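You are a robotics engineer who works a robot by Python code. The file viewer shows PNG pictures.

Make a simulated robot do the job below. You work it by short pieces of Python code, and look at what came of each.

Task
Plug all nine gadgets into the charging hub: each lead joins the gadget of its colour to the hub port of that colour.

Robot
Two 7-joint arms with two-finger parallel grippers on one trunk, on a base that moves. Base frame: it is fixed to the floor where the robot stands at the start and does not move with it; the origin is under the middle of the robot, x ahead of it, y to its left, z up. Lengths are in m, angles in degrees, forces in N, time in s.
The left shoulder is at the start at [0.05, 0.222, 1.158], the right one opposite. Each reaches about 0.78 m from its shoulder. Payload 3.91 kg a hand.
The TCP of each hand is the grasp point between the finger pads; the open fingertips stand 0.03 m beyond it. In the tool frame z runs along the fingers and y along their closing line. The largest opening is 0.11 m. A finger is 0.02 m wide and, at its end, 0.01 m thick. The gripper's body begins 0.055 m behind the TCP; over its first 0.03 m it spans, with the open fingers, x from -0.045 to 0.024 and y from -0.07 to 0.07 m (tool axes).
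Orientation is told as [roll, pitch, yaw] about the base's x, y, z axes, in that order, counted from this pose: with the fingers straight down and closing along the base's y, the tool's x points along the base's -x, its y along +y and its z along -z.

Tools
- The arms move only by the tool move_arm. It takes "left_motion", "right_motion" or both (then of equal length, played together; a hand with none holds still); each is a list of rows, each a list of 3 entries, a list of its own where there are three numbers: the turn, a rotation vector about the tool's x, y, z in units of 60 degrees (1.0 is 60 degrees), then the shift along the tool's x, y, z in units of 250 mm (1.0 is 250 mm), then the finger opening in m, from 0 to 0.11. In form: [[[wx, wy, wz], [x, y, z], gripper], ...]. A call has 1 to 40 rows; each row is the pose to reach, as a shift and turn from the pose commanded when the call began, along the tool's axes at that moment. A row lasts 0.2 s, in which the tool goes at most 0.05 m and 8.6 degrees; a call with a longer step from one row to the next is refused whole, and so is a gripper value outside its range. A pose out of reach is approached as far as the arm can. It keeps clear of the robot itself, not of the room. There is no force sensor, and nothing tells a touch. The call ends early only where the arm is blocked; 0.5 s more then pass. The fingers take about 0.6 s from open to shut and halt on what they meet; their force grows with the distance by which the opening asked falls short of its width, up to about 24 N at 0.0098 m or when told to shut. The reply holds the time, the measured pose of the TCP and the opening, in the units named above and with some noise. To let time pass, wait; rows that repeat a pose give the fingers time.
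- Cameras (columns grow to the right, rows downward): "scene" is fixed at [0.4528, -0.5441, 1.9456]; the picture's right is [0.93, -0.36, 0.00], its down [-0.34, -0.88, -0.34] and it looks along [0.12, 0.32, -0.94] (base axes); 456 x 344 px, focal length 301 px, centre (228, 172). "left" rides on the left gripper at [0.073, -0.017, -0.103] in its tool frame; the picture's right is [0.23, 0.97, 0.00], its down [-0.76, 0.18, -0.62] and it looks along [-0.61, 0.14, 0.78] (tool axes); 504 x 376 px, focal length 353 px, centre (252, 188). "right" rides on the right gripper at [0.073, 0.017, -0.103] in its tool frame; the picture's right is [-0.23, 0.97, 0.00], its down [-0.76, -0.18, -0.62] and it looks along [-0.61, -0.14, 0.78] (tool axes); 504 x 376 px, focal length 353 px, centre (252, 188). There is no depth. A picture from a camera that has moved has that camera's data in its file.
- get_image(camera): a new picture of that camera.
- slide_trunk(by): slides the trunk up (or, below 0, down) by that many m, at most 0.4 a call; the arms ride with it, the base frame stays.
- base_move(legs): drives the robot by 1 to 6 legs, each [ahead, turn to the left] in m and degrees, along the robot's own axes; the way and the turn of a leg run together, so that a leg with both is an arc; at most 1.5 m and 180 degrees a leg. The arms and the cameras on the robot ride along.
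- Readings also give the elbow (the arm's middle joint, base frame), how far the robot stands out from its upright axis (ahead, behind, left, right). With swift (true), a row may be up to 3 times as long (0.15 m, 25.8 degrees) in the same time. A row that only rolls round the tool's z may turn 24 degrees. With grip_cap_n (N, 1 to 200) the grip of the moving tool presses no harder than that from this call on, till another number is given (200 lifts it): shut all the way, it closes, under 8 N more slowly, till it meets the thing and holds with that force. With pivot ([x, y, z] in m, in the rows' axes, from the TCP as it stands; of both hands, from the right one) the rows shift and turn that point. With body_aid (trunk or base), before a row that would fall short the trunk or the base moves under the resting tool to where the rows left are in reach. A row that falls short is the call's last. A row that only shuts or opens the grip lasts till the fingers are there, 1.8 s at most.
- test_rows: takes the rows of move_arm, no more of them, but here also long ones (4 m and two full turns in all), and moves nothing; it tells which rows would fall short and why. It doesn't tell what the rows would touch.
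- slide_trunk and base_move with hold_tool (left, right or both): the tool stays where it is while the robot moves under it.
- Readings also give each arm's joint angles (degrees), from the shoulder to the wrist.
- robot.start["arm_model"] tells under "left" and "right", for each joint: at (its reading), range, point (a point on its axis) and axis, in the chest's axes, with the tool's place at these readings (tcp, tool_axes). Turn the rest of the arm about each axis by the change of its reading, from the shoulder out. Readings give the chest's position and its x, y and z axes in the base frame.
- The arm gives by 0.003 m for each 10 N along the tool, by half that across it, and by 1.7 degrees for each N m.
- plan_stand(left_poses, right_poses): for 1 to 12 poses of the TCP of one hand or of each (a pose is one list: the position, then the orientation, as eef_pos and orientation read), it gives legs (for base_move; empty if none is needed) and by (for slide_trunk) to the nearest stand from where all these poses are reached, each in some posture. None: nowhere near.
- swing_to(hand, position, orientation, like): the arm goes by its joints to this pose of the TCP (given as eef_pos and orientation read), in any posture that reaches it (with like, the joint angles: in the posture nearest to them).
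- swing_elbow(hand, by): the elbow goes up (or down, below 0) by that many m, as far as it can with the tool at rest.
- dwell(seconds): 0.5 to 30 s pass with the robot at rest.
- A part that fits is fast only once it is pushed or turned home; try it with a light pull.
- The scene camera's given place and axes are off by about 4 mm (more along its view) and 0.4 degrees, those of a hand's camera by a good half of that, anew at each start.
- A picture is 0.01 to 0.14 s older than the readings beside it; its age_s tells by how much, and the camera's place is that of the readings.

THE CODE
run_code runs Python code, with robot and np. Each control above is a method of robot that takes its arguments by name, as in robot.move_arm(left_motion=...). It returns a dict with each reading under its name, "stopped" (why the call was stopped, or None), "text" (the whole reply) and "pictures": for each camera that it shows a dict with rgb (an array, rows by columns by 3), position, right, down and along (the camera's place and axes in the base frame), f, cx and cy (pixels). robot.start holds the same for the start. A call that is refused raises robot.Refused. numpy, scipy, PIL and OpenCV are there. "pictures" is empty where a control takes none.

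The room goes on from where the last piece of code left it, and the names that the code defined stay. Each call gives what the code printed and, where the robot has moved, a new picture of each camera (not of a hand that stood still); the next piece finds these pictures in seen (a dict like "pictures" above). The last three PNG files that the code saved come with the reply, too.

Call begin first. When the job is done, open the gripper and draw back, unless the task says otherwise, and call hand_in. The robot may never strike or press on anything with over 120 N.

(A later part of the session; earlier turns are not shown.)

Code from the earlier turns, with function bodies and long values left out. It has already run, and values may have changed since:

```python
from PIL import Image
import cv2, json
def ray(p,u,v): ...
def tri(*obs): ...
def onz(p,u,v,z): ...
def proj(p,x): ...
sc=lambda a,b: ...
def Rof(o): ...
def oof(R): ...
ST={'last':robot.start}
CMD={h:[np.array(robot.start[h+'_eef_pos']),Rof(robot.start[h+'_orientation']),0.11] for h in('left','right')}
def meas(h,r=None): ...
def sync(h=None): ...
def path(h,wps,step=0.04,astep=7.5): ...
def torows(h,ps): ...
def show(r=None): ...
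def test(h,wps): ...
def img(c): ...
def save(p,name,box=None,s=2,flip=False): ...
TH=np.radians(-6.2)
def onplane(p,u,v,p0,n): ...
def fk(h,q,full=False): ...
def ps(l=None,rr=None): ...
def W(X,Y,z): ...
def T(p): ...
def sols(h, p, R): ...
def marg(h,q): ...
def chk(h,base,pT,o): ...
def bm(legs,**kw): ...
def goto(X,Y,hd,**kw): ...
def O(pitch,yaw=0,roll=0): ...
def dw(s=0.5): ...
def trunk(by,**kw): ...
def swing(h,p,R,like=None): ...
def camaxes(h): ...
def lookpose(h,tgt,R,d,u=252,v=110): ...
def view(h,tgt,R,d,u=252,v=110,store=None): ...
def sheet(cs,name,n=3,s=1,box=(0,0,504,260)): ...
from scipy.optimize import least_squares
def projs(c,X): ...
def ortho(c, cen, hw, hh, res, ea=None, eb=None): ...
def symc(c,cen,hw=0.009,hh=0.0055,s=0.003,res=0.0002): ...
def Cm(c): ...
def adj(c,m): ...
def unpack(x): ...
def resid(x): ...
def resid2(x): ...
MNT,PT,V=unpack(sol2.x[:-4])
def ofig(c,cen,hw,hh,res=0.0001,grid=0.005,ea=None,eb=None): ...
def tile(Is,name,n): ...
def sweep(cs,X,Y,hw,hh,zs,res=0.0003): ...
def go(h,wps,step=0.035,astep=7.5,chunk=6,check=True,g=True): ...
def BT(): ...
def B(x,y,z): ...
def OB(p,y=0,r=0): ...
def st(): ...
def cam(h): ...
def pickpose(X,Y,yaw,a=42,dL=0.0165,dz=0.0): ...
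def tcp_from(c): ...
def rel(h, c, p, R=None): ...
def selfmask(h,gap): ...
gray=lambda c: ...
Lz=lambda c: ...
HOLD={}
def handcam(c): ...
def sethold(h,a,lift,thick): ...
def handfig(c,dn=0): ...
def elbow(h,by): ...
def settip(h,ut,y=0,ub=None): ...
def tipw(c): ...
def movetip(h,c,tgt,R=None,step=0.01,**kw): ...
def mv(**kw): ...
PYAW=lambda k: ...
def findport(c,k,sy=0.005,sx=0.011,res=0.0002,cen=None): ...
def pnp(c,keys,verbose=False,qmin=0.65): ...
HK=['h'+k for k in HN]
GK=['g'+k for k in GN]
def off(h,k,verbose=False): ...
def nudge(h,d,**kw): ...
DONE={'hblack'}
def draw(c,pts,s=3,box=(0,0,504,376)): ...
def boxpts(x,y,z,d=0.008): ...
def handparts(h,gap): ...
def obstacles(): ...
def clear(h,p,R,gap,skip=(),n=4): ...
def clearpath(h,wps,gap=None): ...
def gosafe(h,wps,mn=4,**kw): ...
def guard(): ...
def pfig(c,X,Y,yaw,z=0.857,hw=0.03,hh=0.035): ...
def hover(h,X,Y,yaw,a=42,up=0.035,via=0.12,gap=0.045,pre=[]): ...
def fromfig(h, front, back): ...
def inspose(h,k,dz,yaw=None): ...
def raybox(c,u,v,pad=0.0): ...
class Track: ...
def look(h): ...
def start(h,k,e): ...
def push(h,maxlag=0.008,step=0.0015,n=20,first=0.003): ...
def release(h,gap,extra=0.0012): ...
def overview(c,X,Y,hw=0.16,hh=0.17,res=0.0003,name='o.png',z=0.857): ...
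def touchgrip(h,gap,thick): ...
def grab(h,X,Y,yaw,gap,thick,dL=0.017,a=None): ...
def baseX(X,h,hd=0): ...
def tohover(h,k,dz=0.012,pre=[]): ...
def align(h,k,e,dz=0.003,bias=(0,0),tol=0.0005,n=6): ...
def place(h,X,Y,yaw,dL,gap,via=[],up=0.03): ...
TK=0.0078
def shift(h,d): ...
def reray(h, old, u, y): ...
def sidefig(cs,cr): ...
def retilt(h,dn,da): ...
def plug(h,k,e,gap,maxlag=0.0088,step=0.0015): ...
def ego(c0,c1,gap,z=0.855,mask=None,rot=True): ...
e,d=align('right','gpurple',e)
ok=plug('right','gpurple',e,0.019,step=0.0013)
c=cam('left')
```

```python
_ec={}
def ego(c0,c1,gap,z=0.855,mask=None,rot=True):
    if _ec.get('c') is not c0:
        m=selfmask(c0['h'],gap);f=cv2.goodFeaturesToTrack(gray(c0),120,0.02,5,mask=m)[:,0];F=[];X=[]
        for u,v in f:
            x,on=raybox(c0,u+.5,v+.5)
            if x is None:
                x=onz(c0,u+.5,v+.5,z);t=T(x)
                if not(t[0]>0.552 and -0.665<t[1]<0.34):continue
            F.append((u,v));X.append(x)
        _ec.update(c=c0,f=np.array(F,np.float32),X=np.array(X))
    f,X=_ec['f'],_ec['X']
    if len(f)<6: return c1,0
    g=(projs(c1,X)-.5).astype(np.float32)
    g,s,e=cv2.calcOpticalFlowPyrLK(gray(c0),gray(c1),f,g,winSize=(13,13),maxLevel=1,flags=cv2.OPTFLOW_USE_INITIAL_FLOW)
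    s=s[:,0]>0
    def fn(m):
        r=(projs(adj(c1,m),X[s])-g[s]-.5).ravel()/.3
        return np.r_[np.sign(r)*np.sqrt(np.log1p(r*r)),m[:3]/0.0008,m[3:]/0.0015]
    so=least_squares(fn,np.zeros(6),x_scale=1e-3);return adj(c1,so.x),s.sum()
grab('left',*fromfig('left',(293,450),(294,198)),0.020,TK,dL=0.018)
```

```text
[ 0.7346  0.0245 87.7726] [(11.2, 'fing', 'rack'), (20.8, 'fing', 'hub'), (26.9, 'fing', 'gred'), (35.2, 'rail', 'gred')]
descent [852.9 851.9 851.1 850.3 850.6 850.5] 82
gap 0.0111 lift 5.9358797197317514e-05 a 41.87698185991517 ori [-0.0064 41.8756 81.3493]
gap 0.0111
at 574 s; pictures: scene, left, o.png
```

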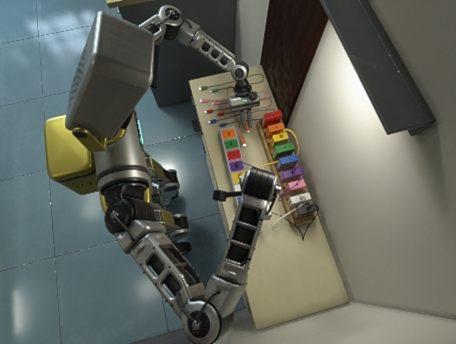

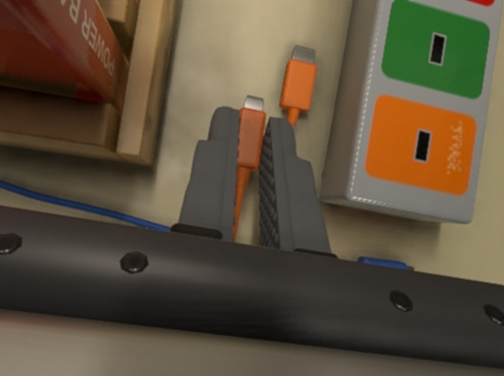

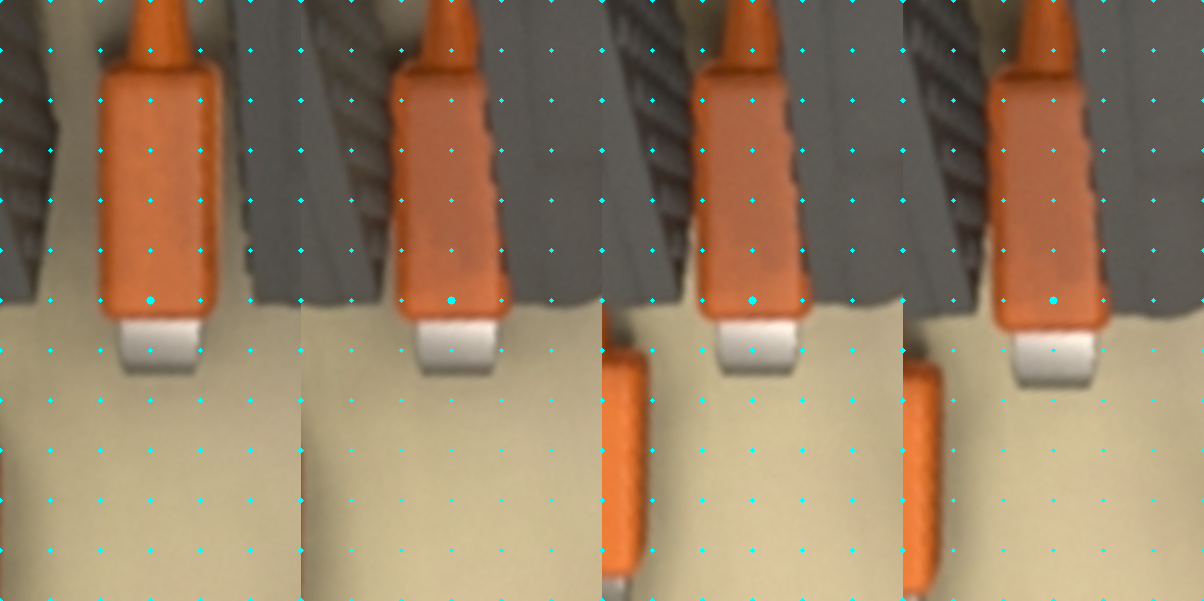

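```python
settip('left',0.0235,-0.0002,0.0169)
gosafe('left',[(W(0.725,0.03,0.97),O(35,85)),(W(0.71,-0.02,1.03),O(15,60)),(W(0.70,-0.04,1.06),O(-20,10)),(W(0.74,-0.03,1.055),O(-44,0))],step=0.018,astep=6)
e=tohover('left','gorange')
e,d=align('left','gorange',e)
save(e,'r.png',(20,0,500,200),3,True)
```

```text
seated clearance [(0.2, 'fing', 'gorange'), (5.9, 'fing', 'gred'), (8.5, 'fing', 'gyellow'), (15.1, 'fing', 'pluggyellow')]
gred [7.2 3.1 0. ] 0.55
gorange [5.2 0.5 0. ] 0.8
ggreen [ 6.6 -3.3  0. ] 0.79
  tip [-0.41 -1.3  11.32] ori [  0.3 -47.9  -0.6] [('gorange', 0.02), ('ggreen', 0.01)]
left [ 0.7988 -0.0263  1.0066] [  0.4 -48.   -0.7] 0.0111 [104.7, 13.6, -125.7, 102.8, 42.8, -62.5, 111.9] elb [0.6086 0.2107 1.2933]
right [ 0.6192 -0.3283  1.1715] [ 0.1 -0.1  0.1] 0.0299 [111.1, 65.0, -86.7, 118.9, 109.0, -105.0, 56.5] elb [ 0.4512 -0.5492  1.2836]
base [ 0.2707 -0.0653 -0.2   ] chest z 1.2271 t 583.2
  tip [0.12 0.64 4.3 ] ori [ -0.6 -48.4   0.1] [('gorange', 0.0), ('ggreen', 0.0)]
  tip [1.1  0.44 3.55] ori [ -0.5 -48.3  -0.1] []
  tip [-0.18 -0.45  3.07] ori [ -0.7 -48.3   0.1] [('gorange', 0.04), ('ggreen', 0.04)]
at 587 s; pictures: scene, left, o.png, r.png
```

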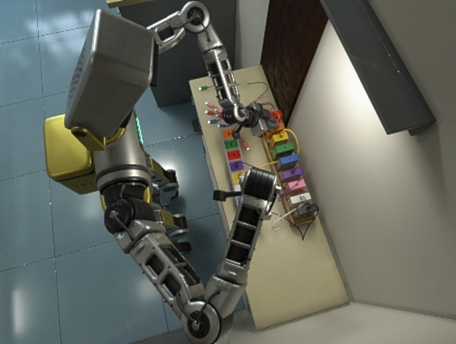

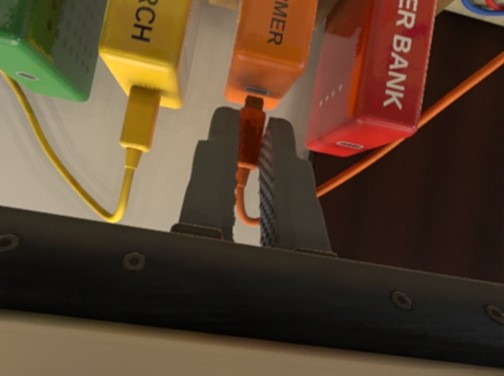

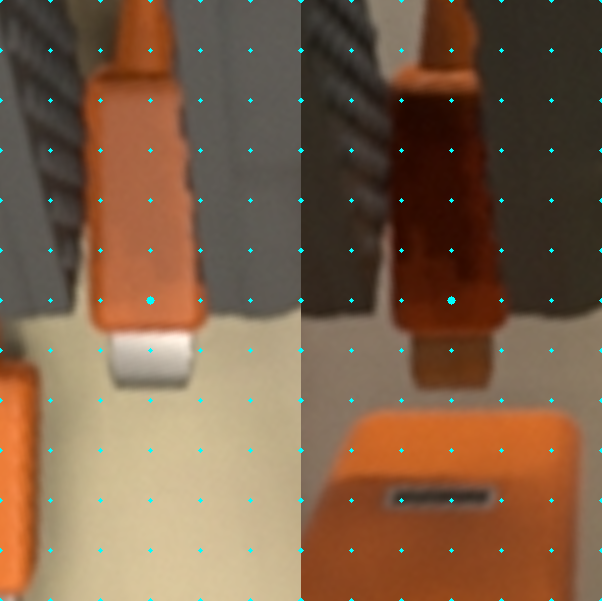

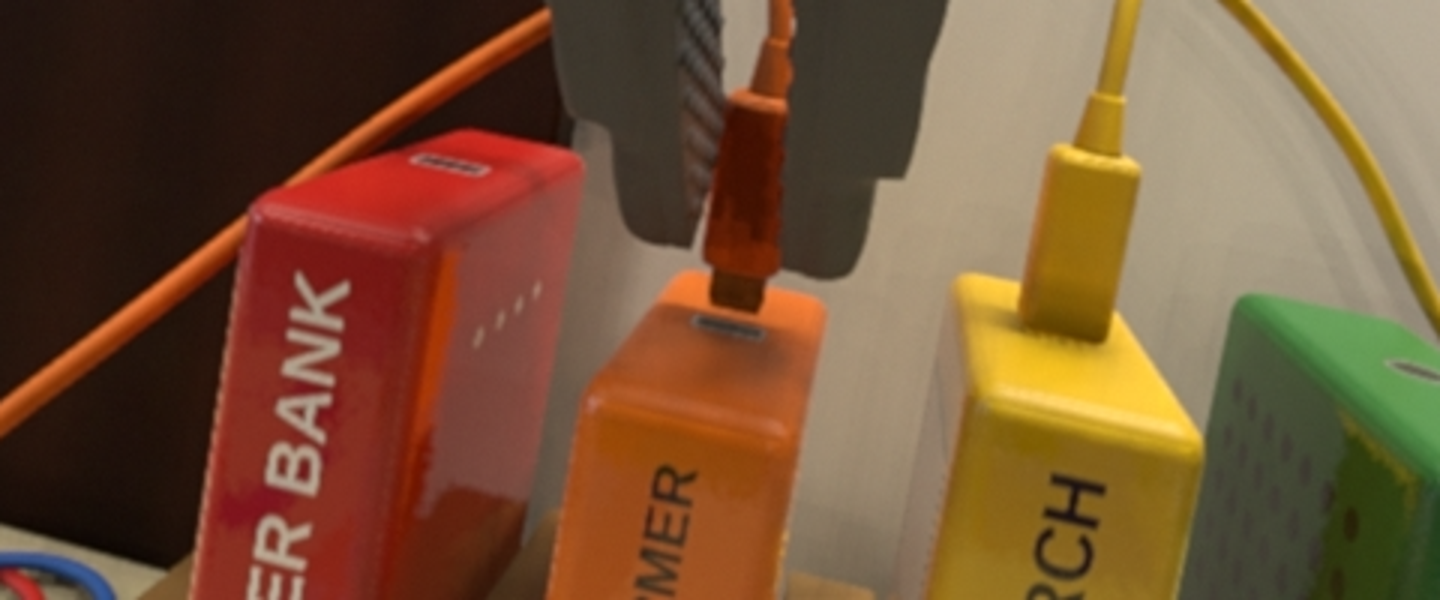

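```python
def off(h,k,verbose=False):
    c=cam(h);e,o=pnp(c,[j for j in (HK if k[0]=='h' else GK) if j not in DONE],verbose,qmin=0.65 if h=='right' else 0.5)
    d=T(tipw(e)-PT[k]);R=tcp_from(e)[1]
    print('  tip',np.round(d*1e3,2),'ori',np.round(oof(R)-[0,0,np.degrees(TH)],1),o);return e,d
e,d=off('left','gorange',True)
if np.hypot(d[0],d[1])<0.0008: ok=plug('left','gorange',e,0.019,step=0.0013)
```

```text
gred [5.8 1.5 0. ] 0.59
gorange [4.4 0.  0. ] 0.71
ggreen [ 4.6 -2.   0. ] 0.65
  tip [-0.07 -0.46  3.05] ori [ -0.7 -48.3   0.1] [('gred', 0.05), ('gorange', 0.1), ('ggreen', 0.05)]
  cmd 0.6 tip [0.06 0.79 0.94] ori [ -0.6 -48.2   0.1] 132
  cmd -0.7 tip [-0.11  0.2   0.11] ori [ -0.7 -48.1   0. ] 106
  cmd -2.0 tip [-0.55 -0.21  0.08] ori [ -0.8 -48.1   0. ] 77
  cmd -3.3 tip [-0.83 -0.24 -0.12] ori [ -0.7 -48.3  -0. ] 96
  cmd -4.6 tip [-0.26 -0.5  -0.73] ori [ -0.7 -48.5  -0. ] 73
  cmd -5.9 tip [-0.65 -0.48 -1.76] ori [ -0.7 -48.6  -0. ] 85
  cmd -7.2 tip [ 0.03 -0.42 -1.85] ori [ -0.7 -48.5  -0. ] 84
  cmd -8.5 tip [-0.02 -0.5  -2.24] ori [ -0.8 -48.6   0. ] 62
  cmd -9.8 tip [-0.78 -0.61 -5.33] ori [ -0.8 -48.4   0.1] 70
  cmd -11.1 tip [-0.46 -0.72 -5.71] ori [ -0.8 -48.5   0.1] 73
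  cmd -12.4 tip [-0.59 -0.75 -5.77] ori [ -0.8 -48.5   0.1] 69
  cmd -13.7 tip [-0.45 -0.86 -5.8 ] ori [ -0.8 -48.6   0. ] 72
  cmd -15.0 tip [-0.43 -0.97 -5.98] ori [ -0.8 -48.6   0.1] 52
depth 5.98 of 6.6 lag 9.1 True
  cmd -8.2 tip [-0.72 -0.88 -5.87] ori [ -1.  -48.3   0.3] 70
at 597 s; pictures: scene, left, r.png
```

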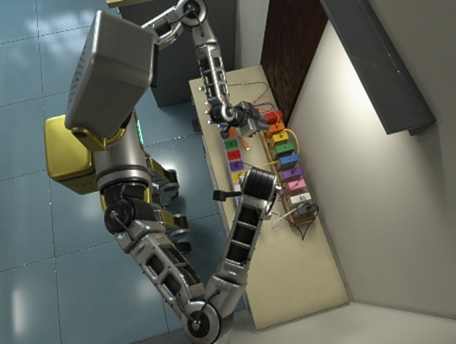

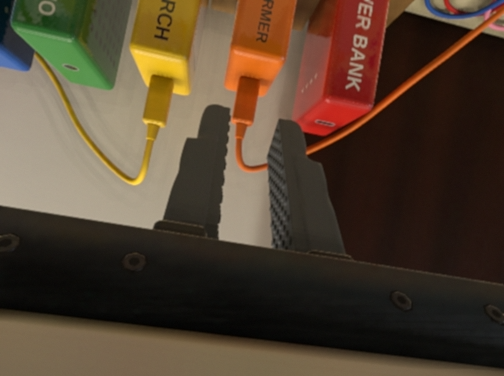

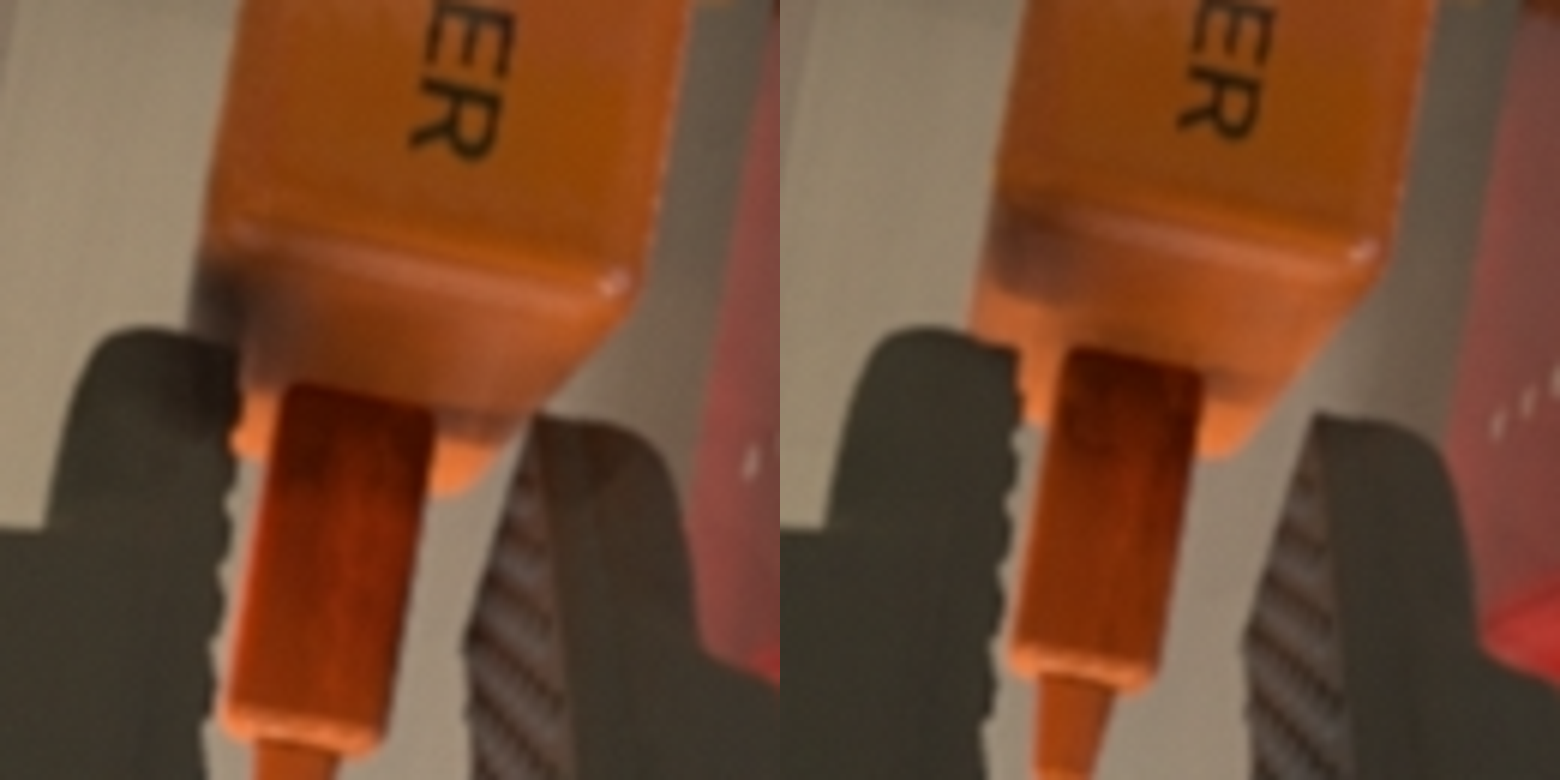

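```python
def survey(X=0.70,Y=0.13,z=1.1,pitch=22,pre=[],hw=0.2,hh=0.16,yaw=0):
    gosafe('left',pre+[(W(X,Y,z),O(pitch,yaw),0.11)]);dw();c=cam('left');overview(c,0.71,Y,hw,hh,0.0003);return c
c=survey(pre=[(W(0.72,-0.02,1.10),O(-30))])
```

```text
at 600 s; pictures: scene, left, o.png
```

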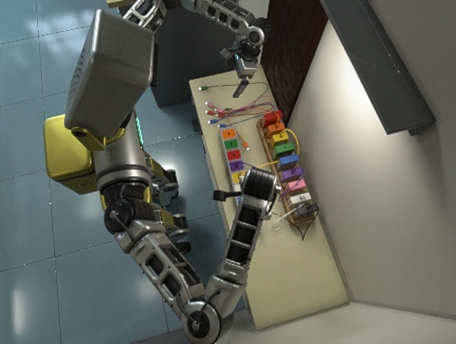

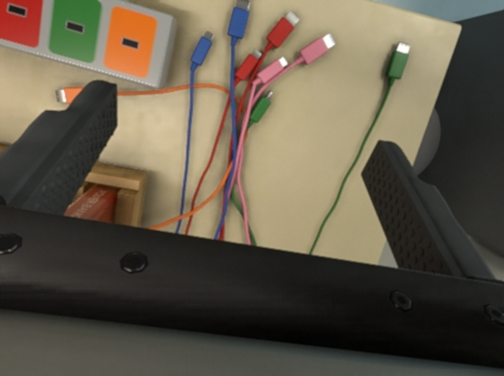

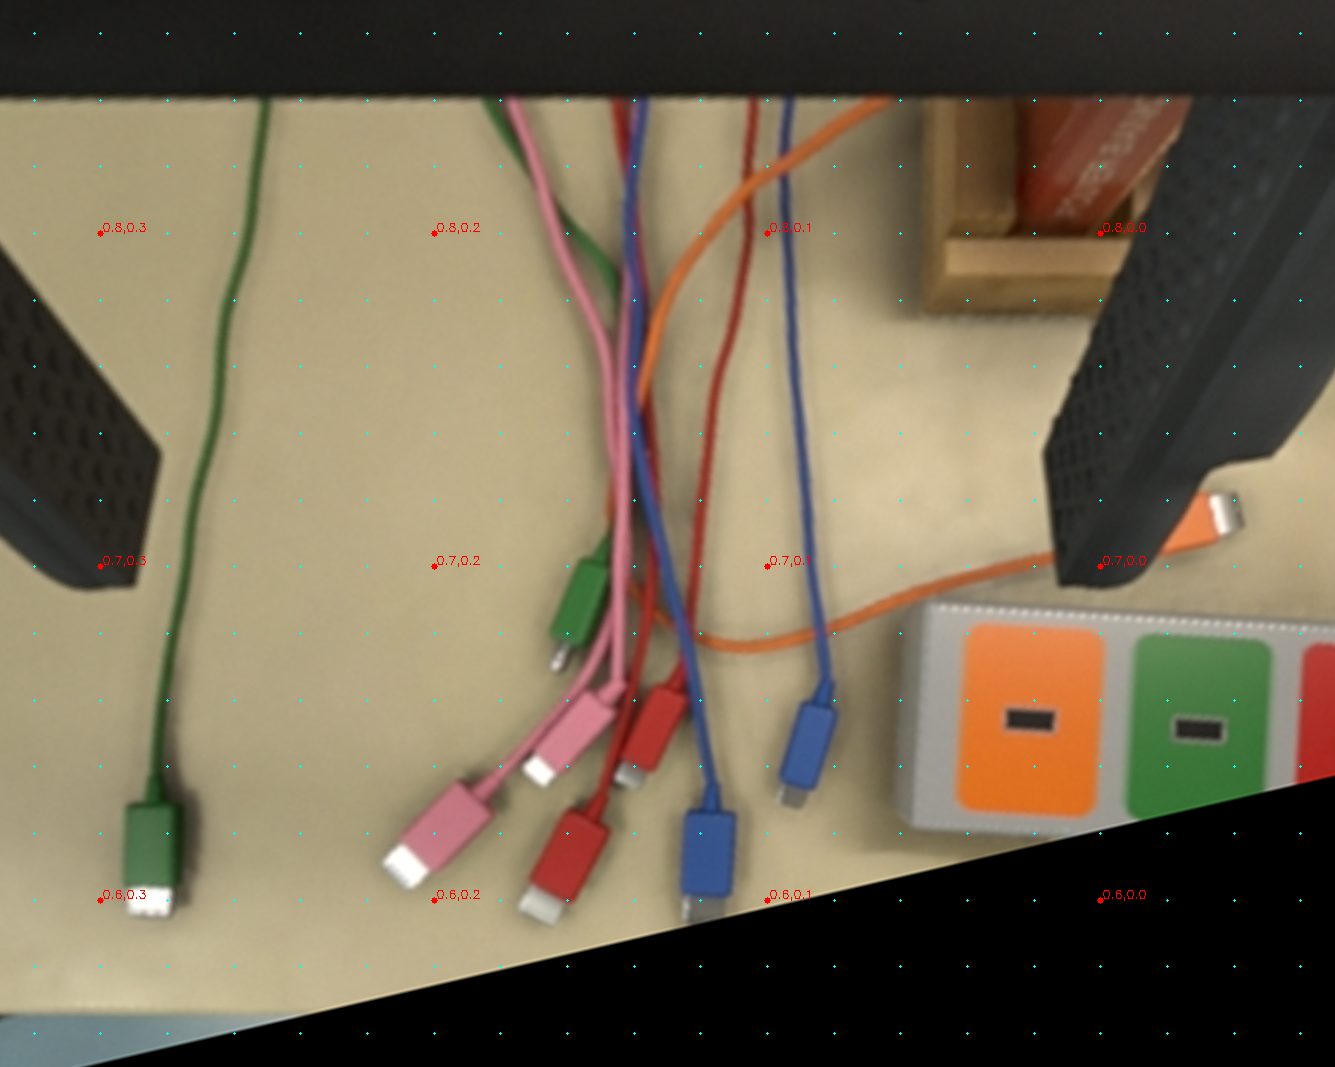

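```python
hover('left',0.714,-0.033,97,a=5,up=0.055,via=0.16,gap=0.034,pre=[(W(0.71,0.04,1.08),O(12,55),0.034)])
```

```text
grasp clearance [(-1.1, 'fing', 'hub'), (2.4, 'rail', 'gorange'), (7.9, 'rail', 'gred'), (22.4, 'rail', 'gyellow')]
left [ 0.7136 -0.0252  0.9371] [ 0.1  4.8 97.2] 0.034 [105.8, 11.3, -131.2, 91.4, 110.2, -48.6, 164.2] elb [0.6072 0.201  1.293 ]
right [ 0.6188 -0.3287  1.1719] [ 0.1 -0.1  0.1] 0.0299 [111.3, 64.9, -86.5, 118.7, 109.3, -105.3, 56.5] elb [ 0.4477 -0.5462  1.2822]
base [ 0.2706 -0.0654 -0.2   ] chest z 1.2254 t 605.4
at 605 s; pictures: scene, left, o.png
```

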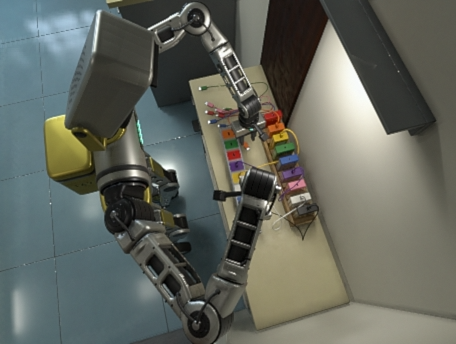

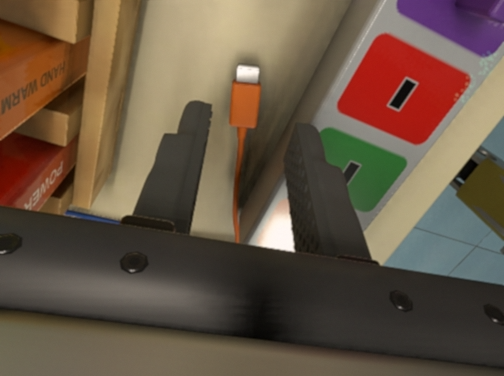

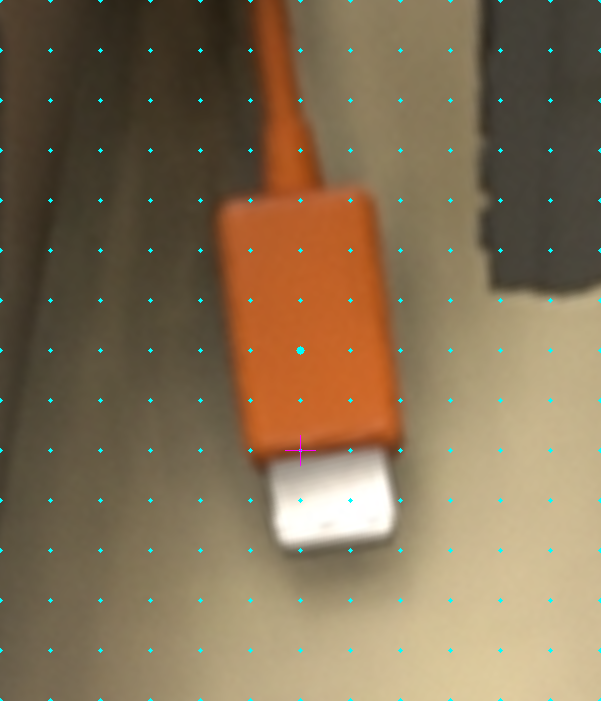

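```python
p,Rl=meas('left');R=O(-25,85);pr=lookpose('right',p+[0,0,0.03],R,0.27,252,110);print(T(pr))
go('right',[(pr,R)]);dw();cs=cam('right');cl=cam('left');p,Rl=tcp_from(cl)
Image.fromarray(ofig(cs,p+Rl@np.array([0.01,0,-0.035]),0.085,0.075,0.00015,0.01,Rl[:,1],Rl[:,2])).save('o.png')
Image.fromarray(ofig(cs,p+Rl@np.array([0.024,0,-0.065]),0.085,0.035,0.00015,0.01,Rl[:,1],Rl[:,2])).save('o2.png')
```

```text
[ 0.6953 -0.1215  1.0756]
at 609 s; pictures: scene, right, o.png, o2.png
```

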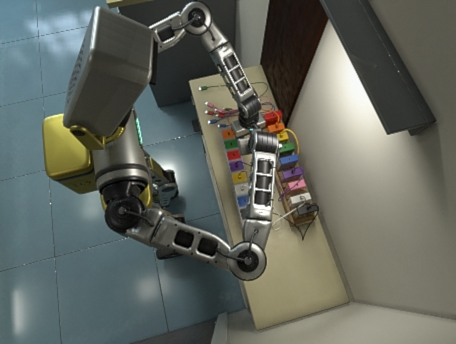

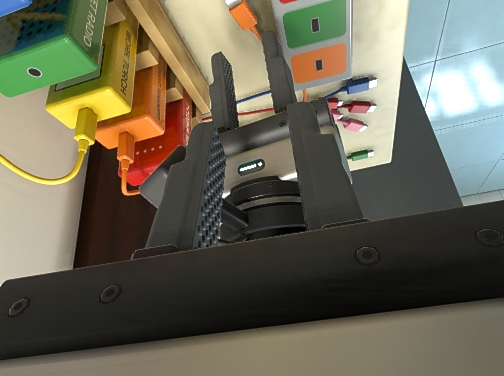

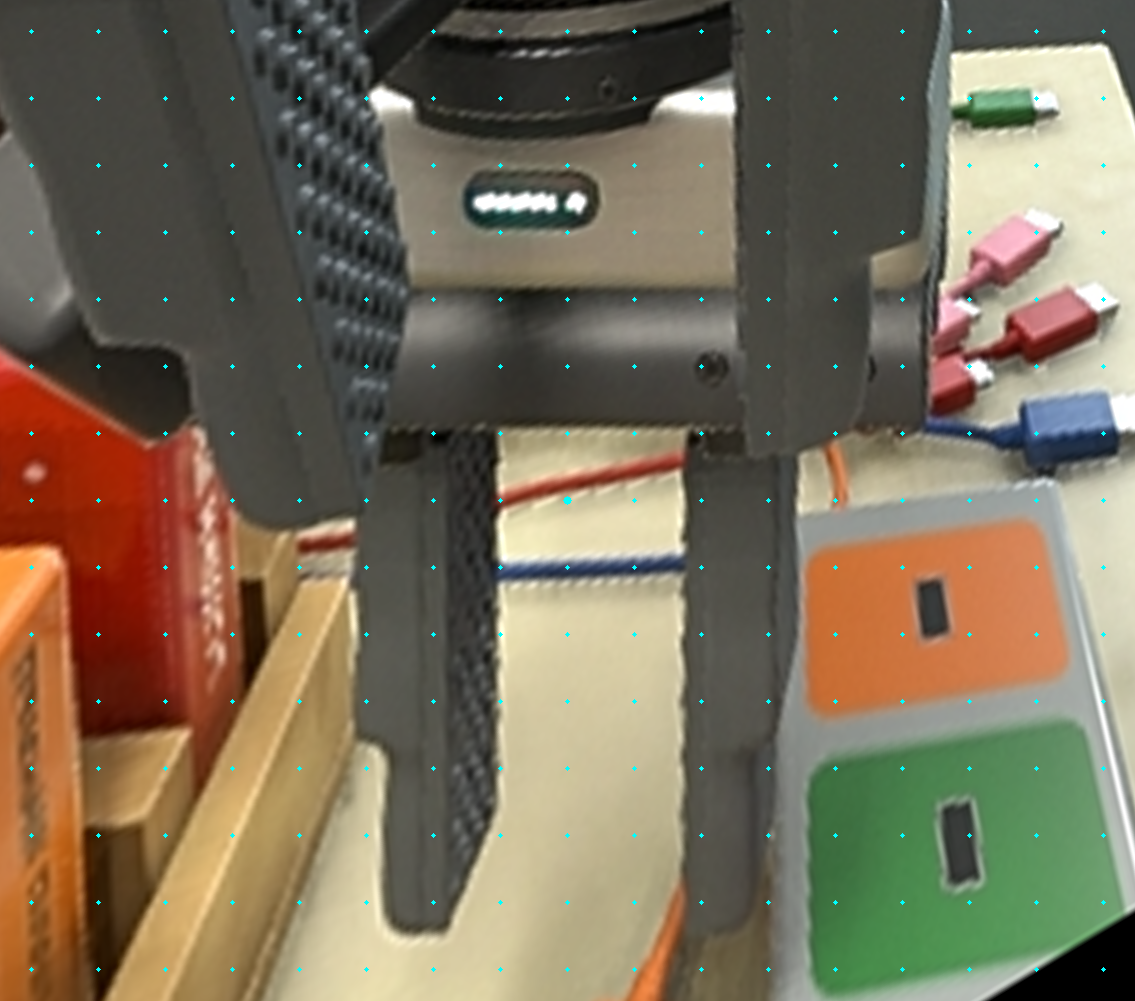

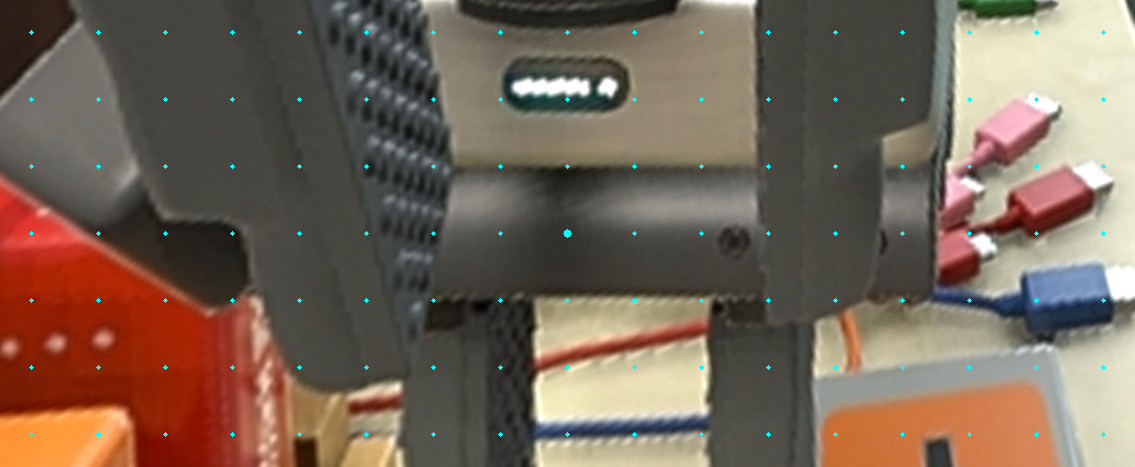

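```python
go('right',[(pr+[0,-0.05,0.05],R),(W(0.60,-0.33,1.17),O(0),0.03)])
def handparts(h,gap):
    s=1 if h=='right' else -1;P_={};w=max(0.057,gap/2+0.016)
    P_['rail']=boxpts((-.024,.024),(-w,w),(-.092,-.055));P_['box']=boxpts((-.046,-.024),(-.04,.04),(-.093,-.055))
    a=np.linspace(0,2*np.pi,24);P_['flange']=np.array([[r*np.cos(t),r*np.sin(t),z] for t in a for z,r in[(-.1,.036),(-.12,.036),(-.14,.038),(-.16,.046),(-.19,.052),(-.215,.04),(-.23,.02)]])
    P_['cam']=boxpts((.062,.102),(s*.019-.022,s*.019+.022),(-.134,-.094))
    f=np.r_[boxpts((-.0096,.0096),(0,.0105),(.003,.0295),.004),boxpts((-.0105,.0105),(0,.0148),(-.055,.003),.005)]
    P_['fing']=np.r_[f+[0,gap/2,0],f*[1,-1,1]-[0,gap/2,0]];return P_
X,Y,yw=fromfig('left',(326,452),(295,195));print(X,Y,yw)
grab('left',X+0.001,Y,99,0.023,TK,dL=0.018)
```

```text
0.7166049938629484 -0.03288164893747488 103.87793497895215
[ 0.7176 -0.0329 99.    ] [(3.3, 'fing', 'hub'), (11.8, 'rail', 'gorange'), (18.5, 'rail', 'gred'), (18.9, 'cam', 'ggreen')]
descent [850.7 850.1 850.2 849.9] 70
gap 0.015 lift 0 a 5.2655954358023 ori [-0.0359  5.2657 92.494 ]
gap 0.015
at 622 s; pictures: scene, right, left, o.png
```

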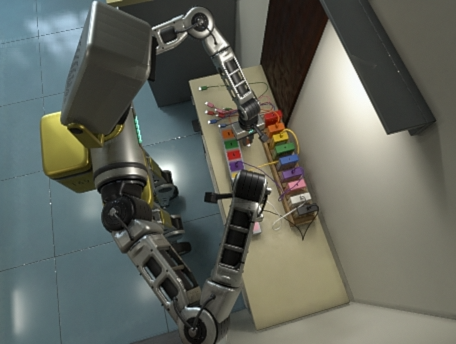

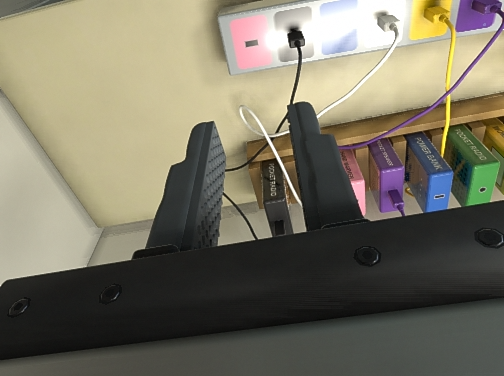

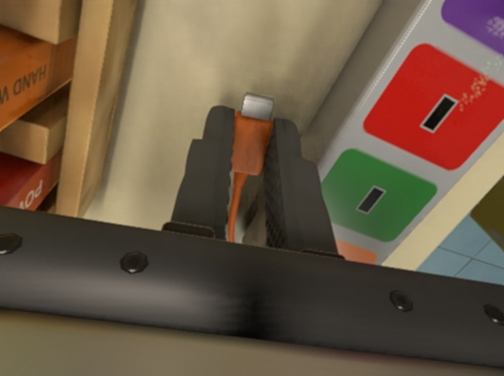

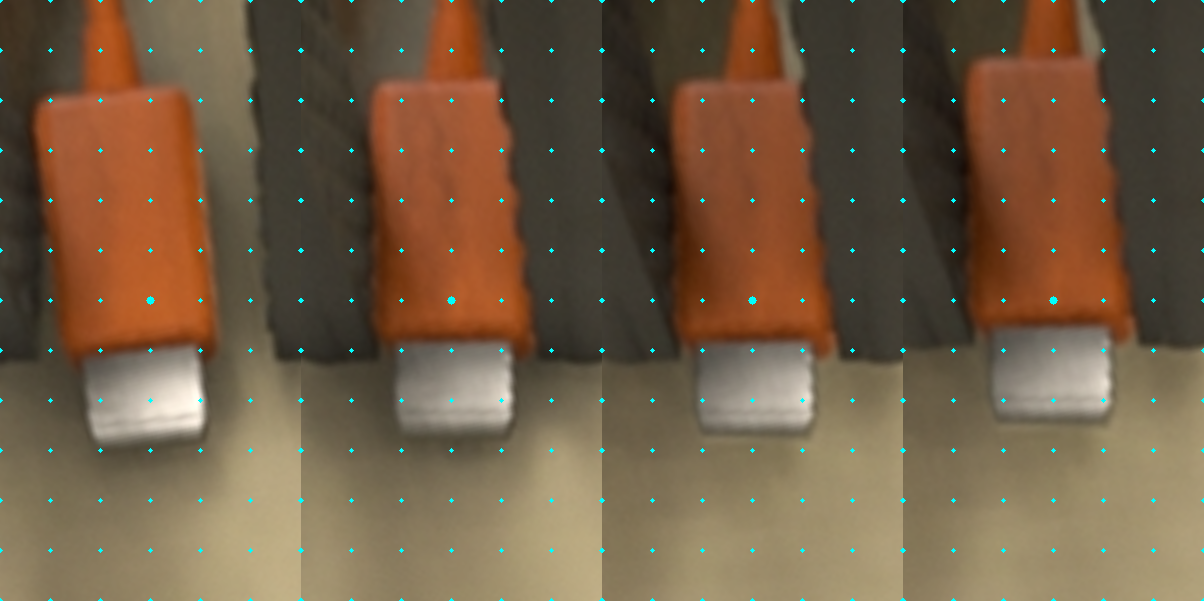

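```python
print(clear('left',*pickpose(0.723,-0.03,88,5.3,0.018),0.026,skip=[('fing','table')]),clear('left',*pickpose(0.723,-0.03,88,42,0.018),0.025,skip=[('fing','table')]))
place('left',0.723,-0.03,88,0.018,0.026)
hover('left',0.723,-0.03,88,up=0.04,via=0.09,gap=0.034,pre=[(CMD['left'][0]+[0,0,0.06],)])
```

```text
[(5.9, 'rail', 'gred'), (6.4, 'rail', 'gorange'), (10.7, 'fing', 'hub'), (18.1, 'rail', 'gyellow')] [(5.1, 'rail', 'gred'), (7.6, 'box', 'hub'), (9.2, 'box', 'rack'), (10.2, 'rail', 'rack')]
grasp clearance [(5.1, 'rail', 'gred'), (6.3, 'box', 'hub'), (8.9, 'box', 'rack'), (10.2, 'rail', 'rack')]
left [ 0.7255 -0.0016  0.9193] [ 0.3 42.1 88.1] 0.034 [79.5, 38.0, -107.9, 88.8, 123.4, -38.2, 114.9] elb [0.5615 0.3247 1.1824]
right [ 0.5994 -0.3291  1.1714] [-0.1  0.   0.1] 0.0299 [106.1, 67.5, -80.4, 123.7, 109.2, -106.6, 59.4] elb [ 0.4435 -0.5528  1.2726]
base [ 0.2707 -0.0653 -0.2   ] chest z 1.2315 t 631.6
at 632 s; pictures: scene, left, o.png
```

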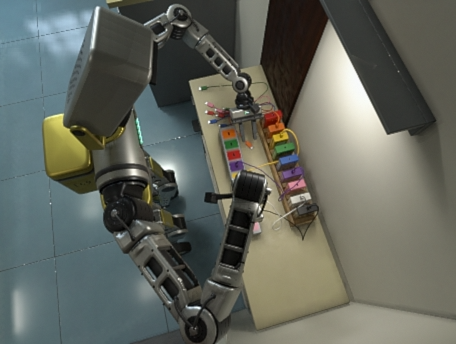

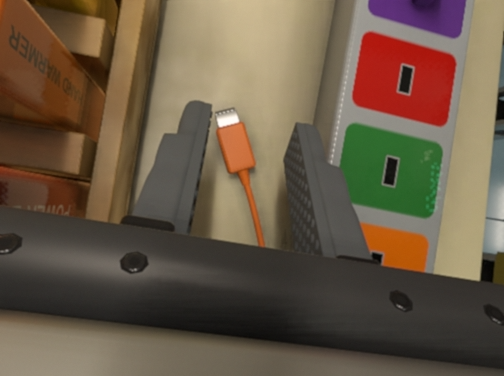

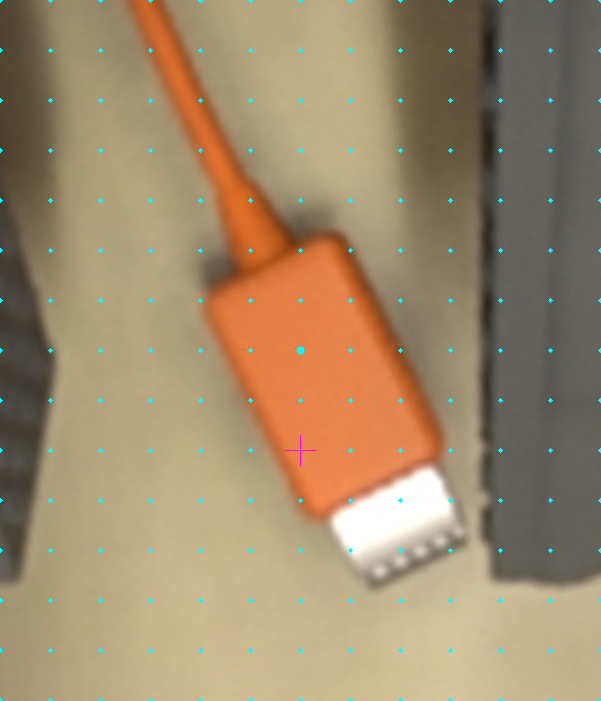

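```python
X,Y,yw=fromfig('left',(380,490),(271,260));print(X,Y,yw)
def pivot(X,Y,yw,y2,dL=0.018):
    u=lambda a:np.array([np.cos(np.radians(a)),np.sin(np.radians(a))]);F=np.array([X,Y])+dL*(u(yw)-u(y2));return F[0],F[1],y2
for a in(42,38,35):
    for y2 in(113,108,103,98):
        print(a,y2,clear('left',*pickpose(*pivot(X,Y,yw,y2),a,0.018),0.026,skip=[('fing','table')],n=3))
```

```text
0.7308555286293428 -0.03427675928169639 113.35688343191997
42 113 [(-1.6, 'box', 'hub'), (-1.3, 'fing', 'hub'), (13.2, 'rail', 'hub')]
42 108 [(-1.6, 'box', 'hub'), (0.5, 'fing', 'hub'), (13.2, 'rail', 'hub')]
42 103 [(-1.6, 'box', 'hub'), (1.8, 'fing', 'hub'), (13.2, 'rail', 'hub')]
42 98 [(-1.6, 'box', 'hub'), (4.4, 'fing', 'hub'), (10.4, 'rail', 'rack')]
38 113 [(-0.1, 'fing', 'hub'), (4.2, 'box', 'hub'), (17.7, 'rail', 'hub')]
38 108 [(1.5, 'fing', 'hub'), (4.2, 'box', 'hub'), (17.4, 'rail', 'gred')]
38 103 [(3.3, 'fing', 'hub'), (4.2, 'box', 'hub'), (13.9, 'rail', 'gred')]
38 98 [(4.2, 'box', 'hub'), (5.5, 'fing', 'hub'), (10.8, 'rail', 'gred')]
35 113 [(1.3, 'fing', 'hub'), (8.3, 'box', 'hub'), (19.4, 'rail', 'gred')]
35 108 [(2.5, 'fing', 'hub'), (8.3, 'box', 'hub'), (16.0, 'rail', 'gred')]
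35 103 [(4.1, 'fing', 'hub'), (8.3, 'box', 'hub'), (12.9, 'rail', 'gred')]
35 98 [(6.0, 'fing', 'hub'), (8.3, 'box', 'hub'), (10.2, 'rail', 'gred')]
at 632 s; pictures: none, as the robot has not moved
```

```python
Xp,Yp,y2=pivot(X,Y,yw,103)
hover('left',Xp,Yp,103,a=36,up=0.04,via=0.045,gap=0.032)
```

```text
grasp clearance [(5.1, 'fing', 'hub'), (7.0, 'box', 'hub'), (12.9, 'rail', 'gred'), (18.4, 'rail', 'rack')]
left [ 0.7233 -0.0105  0.9208] [  0.2  36.3 103.2] 0.0317 [93.0, 32.9, -126.0, 97.5, 108.6, -21.4, 150.6] elb [0.5796 0.3041 1.2377]
right [ 0.5994 -0.3291  1.1714] [-0.1  0.   0.1] 0.0299 [105.8, 67.6, -80.6, 123.9, 108.9, -106.2, 59.3] elb [ 0.4426 -0.5559  1.2777]
base [ 0.2707 -0.0653 -0.2   ] chest z 1.2349 t 633.4
at 633 s; pictures: scene, left, o.png
```

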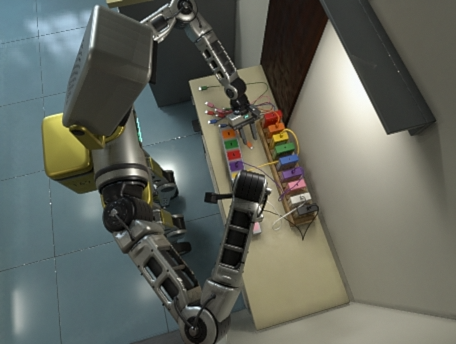

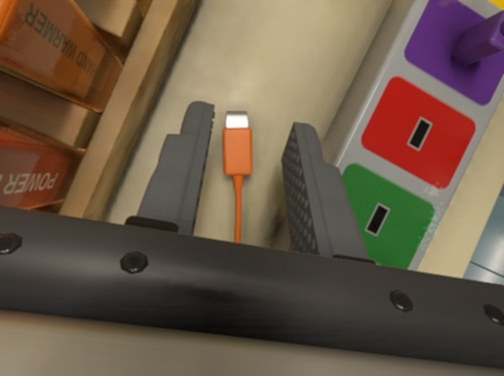

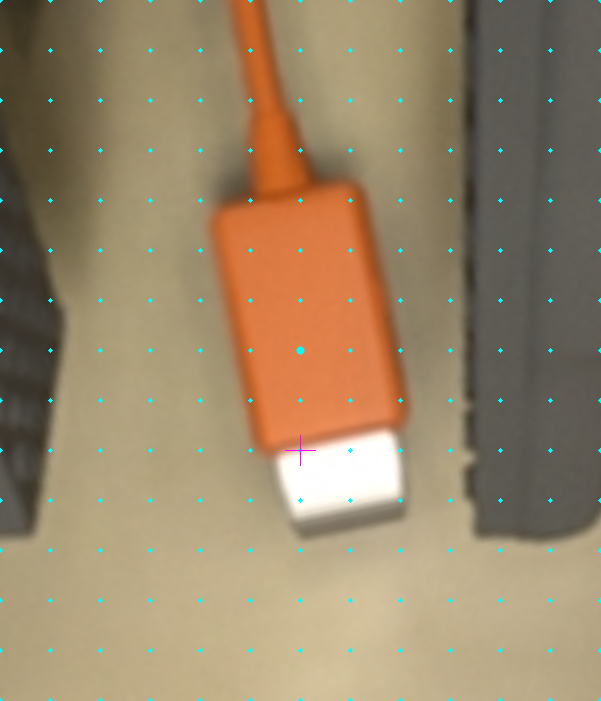

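```python
SETTLE={'on':None}
def touchgrip(h,gap,thick):
    dw();c0=cam(h);zl=Lz(c0)[2];slow=0;zs=[zl];pc=CMD[h][0].copy();dz=0
    for i in range(10):
        dz-=0.001;mv(**{h:[(pc+[0,0,dz],)]});e,n=ego(c0,cam(h),gap);z=Lz(e)[2];zs.append(z)
        slow=slow+1 if zl-z<0.0003 else 0;zl=z
        if (slow>=2 and z<0.8508 and i>=2) or slow>=4:break
    print('descent',np.round(np.array(zs)*1e3,1),n)
    if zl>0.8522: print('stopped high');raise RuntimeError('high')
    mv(**{h:[(pc+[0,0,dz+0.0022],)]});dw();g0=cam(h)
    mv(**{h:[(None,None,0.0)]});dw()
    if SETTLE['on']:
        mv(**{h:[(None,None,ST['last'][h+'_finger_gap']+0.0035)]});dw();mv(**{h:[(None,None,0.0)]});dw();SETTLE['on']=None
    g1=cam(h);e,n=ego(c0,g1,gap);lift=max(0,Lz(e)[2]-zl)
    Rg=tcp_from(e)[1];aa=np.degrees(np.arctan2(Rg[2,0],-Rg[2,2]));print('gap',ST['last'][h+'_finger_gap'],'lift',lift,'a',aa,'ori',oof(Rg))
    sethold(h,aa,lift,thick)
    go(h,[(CMD[h][0]+[0,0,0.03],)],step=0.01);dw();g2=cam(h);HOLD[h]['ref']=g2;print('gap',ST['last'][h+'_finger_gap'])
    tile([handfig(g0,thick/2),handfig(g1,thick/2),handfig(g2,thick/2),handfig(g2,0)],'o.png',4)
SETTLE['on']=True
grab('left',*pivot(*fromfig('left',(333,441),(285,194)),104,0.015),0.027,TK,dL=0.0188)
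```

```text
[  0.7283  -0.0345 104.    ] [(2.9, 'fing', 'hub'), (7.0, 'box', 'hub'), (13.8, 'rail', 'gred'), (19.1, 'rail', 'rack')]
descent [853.2 853.1 851.9 851.2 851.2 851.  850.9 851. ] 70
gap 0.0152 lift 0.00013581016183350503 a 35.96780816040238 ori [-0.311  35.9673 97.5558]
gap 0.0152
at 644 s; pictures: scene, left, o.png
```

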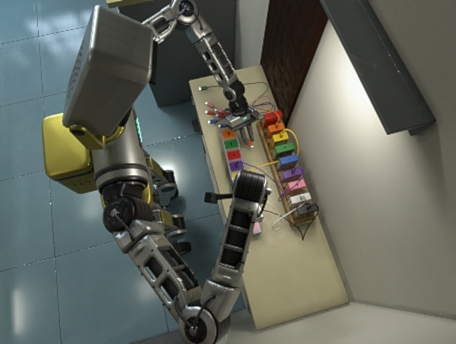

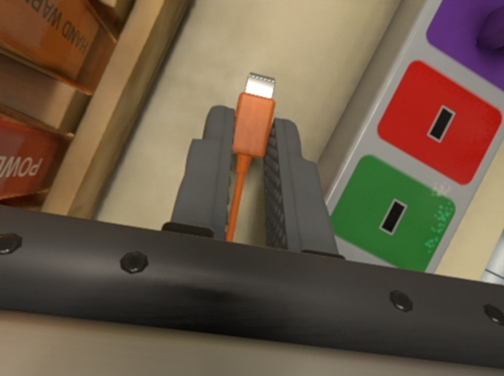

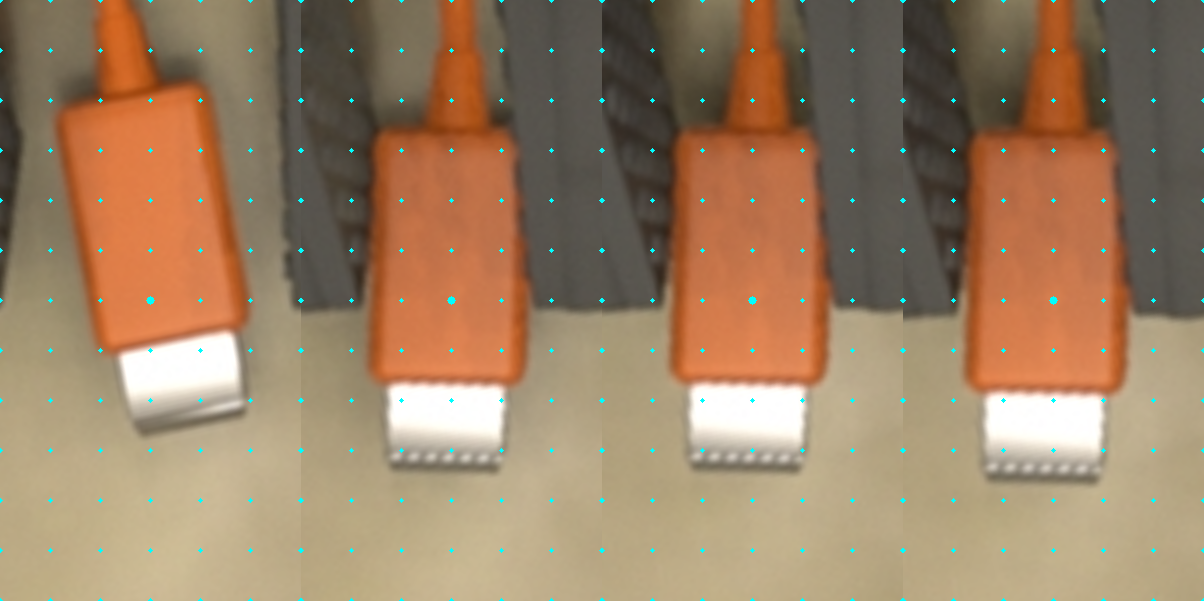

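```python
settip('left',0.0327,0.001,0.0233)
gosafe('left',[(W(0.70,0.01,0.965),O(25,85)),(W(0.675,0.04,0.975),O(5,30)),(W(0.66,0.04,0.98),O(-15,5))],step=0.018,astep=6)
baseX(0.13,'left')
p,R=inspose('left','horange',0.012)
gosafe('left',[(p+[0,0,0.02],R),(p,R)],step=0.018,astep=6);dw();e,d=off('left','horange',True)
tile([handfig(HOLD['left']['ref']),handfig(e)],'o.png',2)
e,d=align('left','horange',e)
save(e,'r.png',(20,0,500,200),3,True);st()
```

```text
horange [2.4 1.2 0. ] 0.85
hgreen [2.3 0.2 0. ] 0.81
  tip [ 0.98  1.04 10.11] ori [ -0.1 -53.9  -3. ] [('horange', 0.02), ('hgreen', 0.02)]
  tip [ 0.87 -0.02  4.1 ] ori [ -0.2 -53.9  -3.5] [('horange', 0.05), ('hgreen', 0.07), ('hred', 0.02)]
  tip [-0.03  0.29  3.04] ori [ -0.2 -53.9  -3.5] [('horange', 0.03), ('hgreen', 0.05), ('hred', 0.02)]
left [0.631  0.031  0.9366] [ -0.1 -53.8  -3.5] 0.0151 [88.1, 26.6, -125.9, 110.0, 13.2, -67.5, 116.0] elb [0.4506 0.2775 1.2127]
right [ 0.4626 -0.3275  1.1717] [-0.1 -0.1  0.2] 0.0299 [106.1, 67.5, -80.4, 123.7, 109.2, -106.6, 59.4] elb [ 0.3062 -0.5514  1.2732]
base [ 0.1345 -0.0658  0.    ] chest z 1.2319 t 658.3
at 658 s; pictures: scene, right, left, o.png, r.png
```

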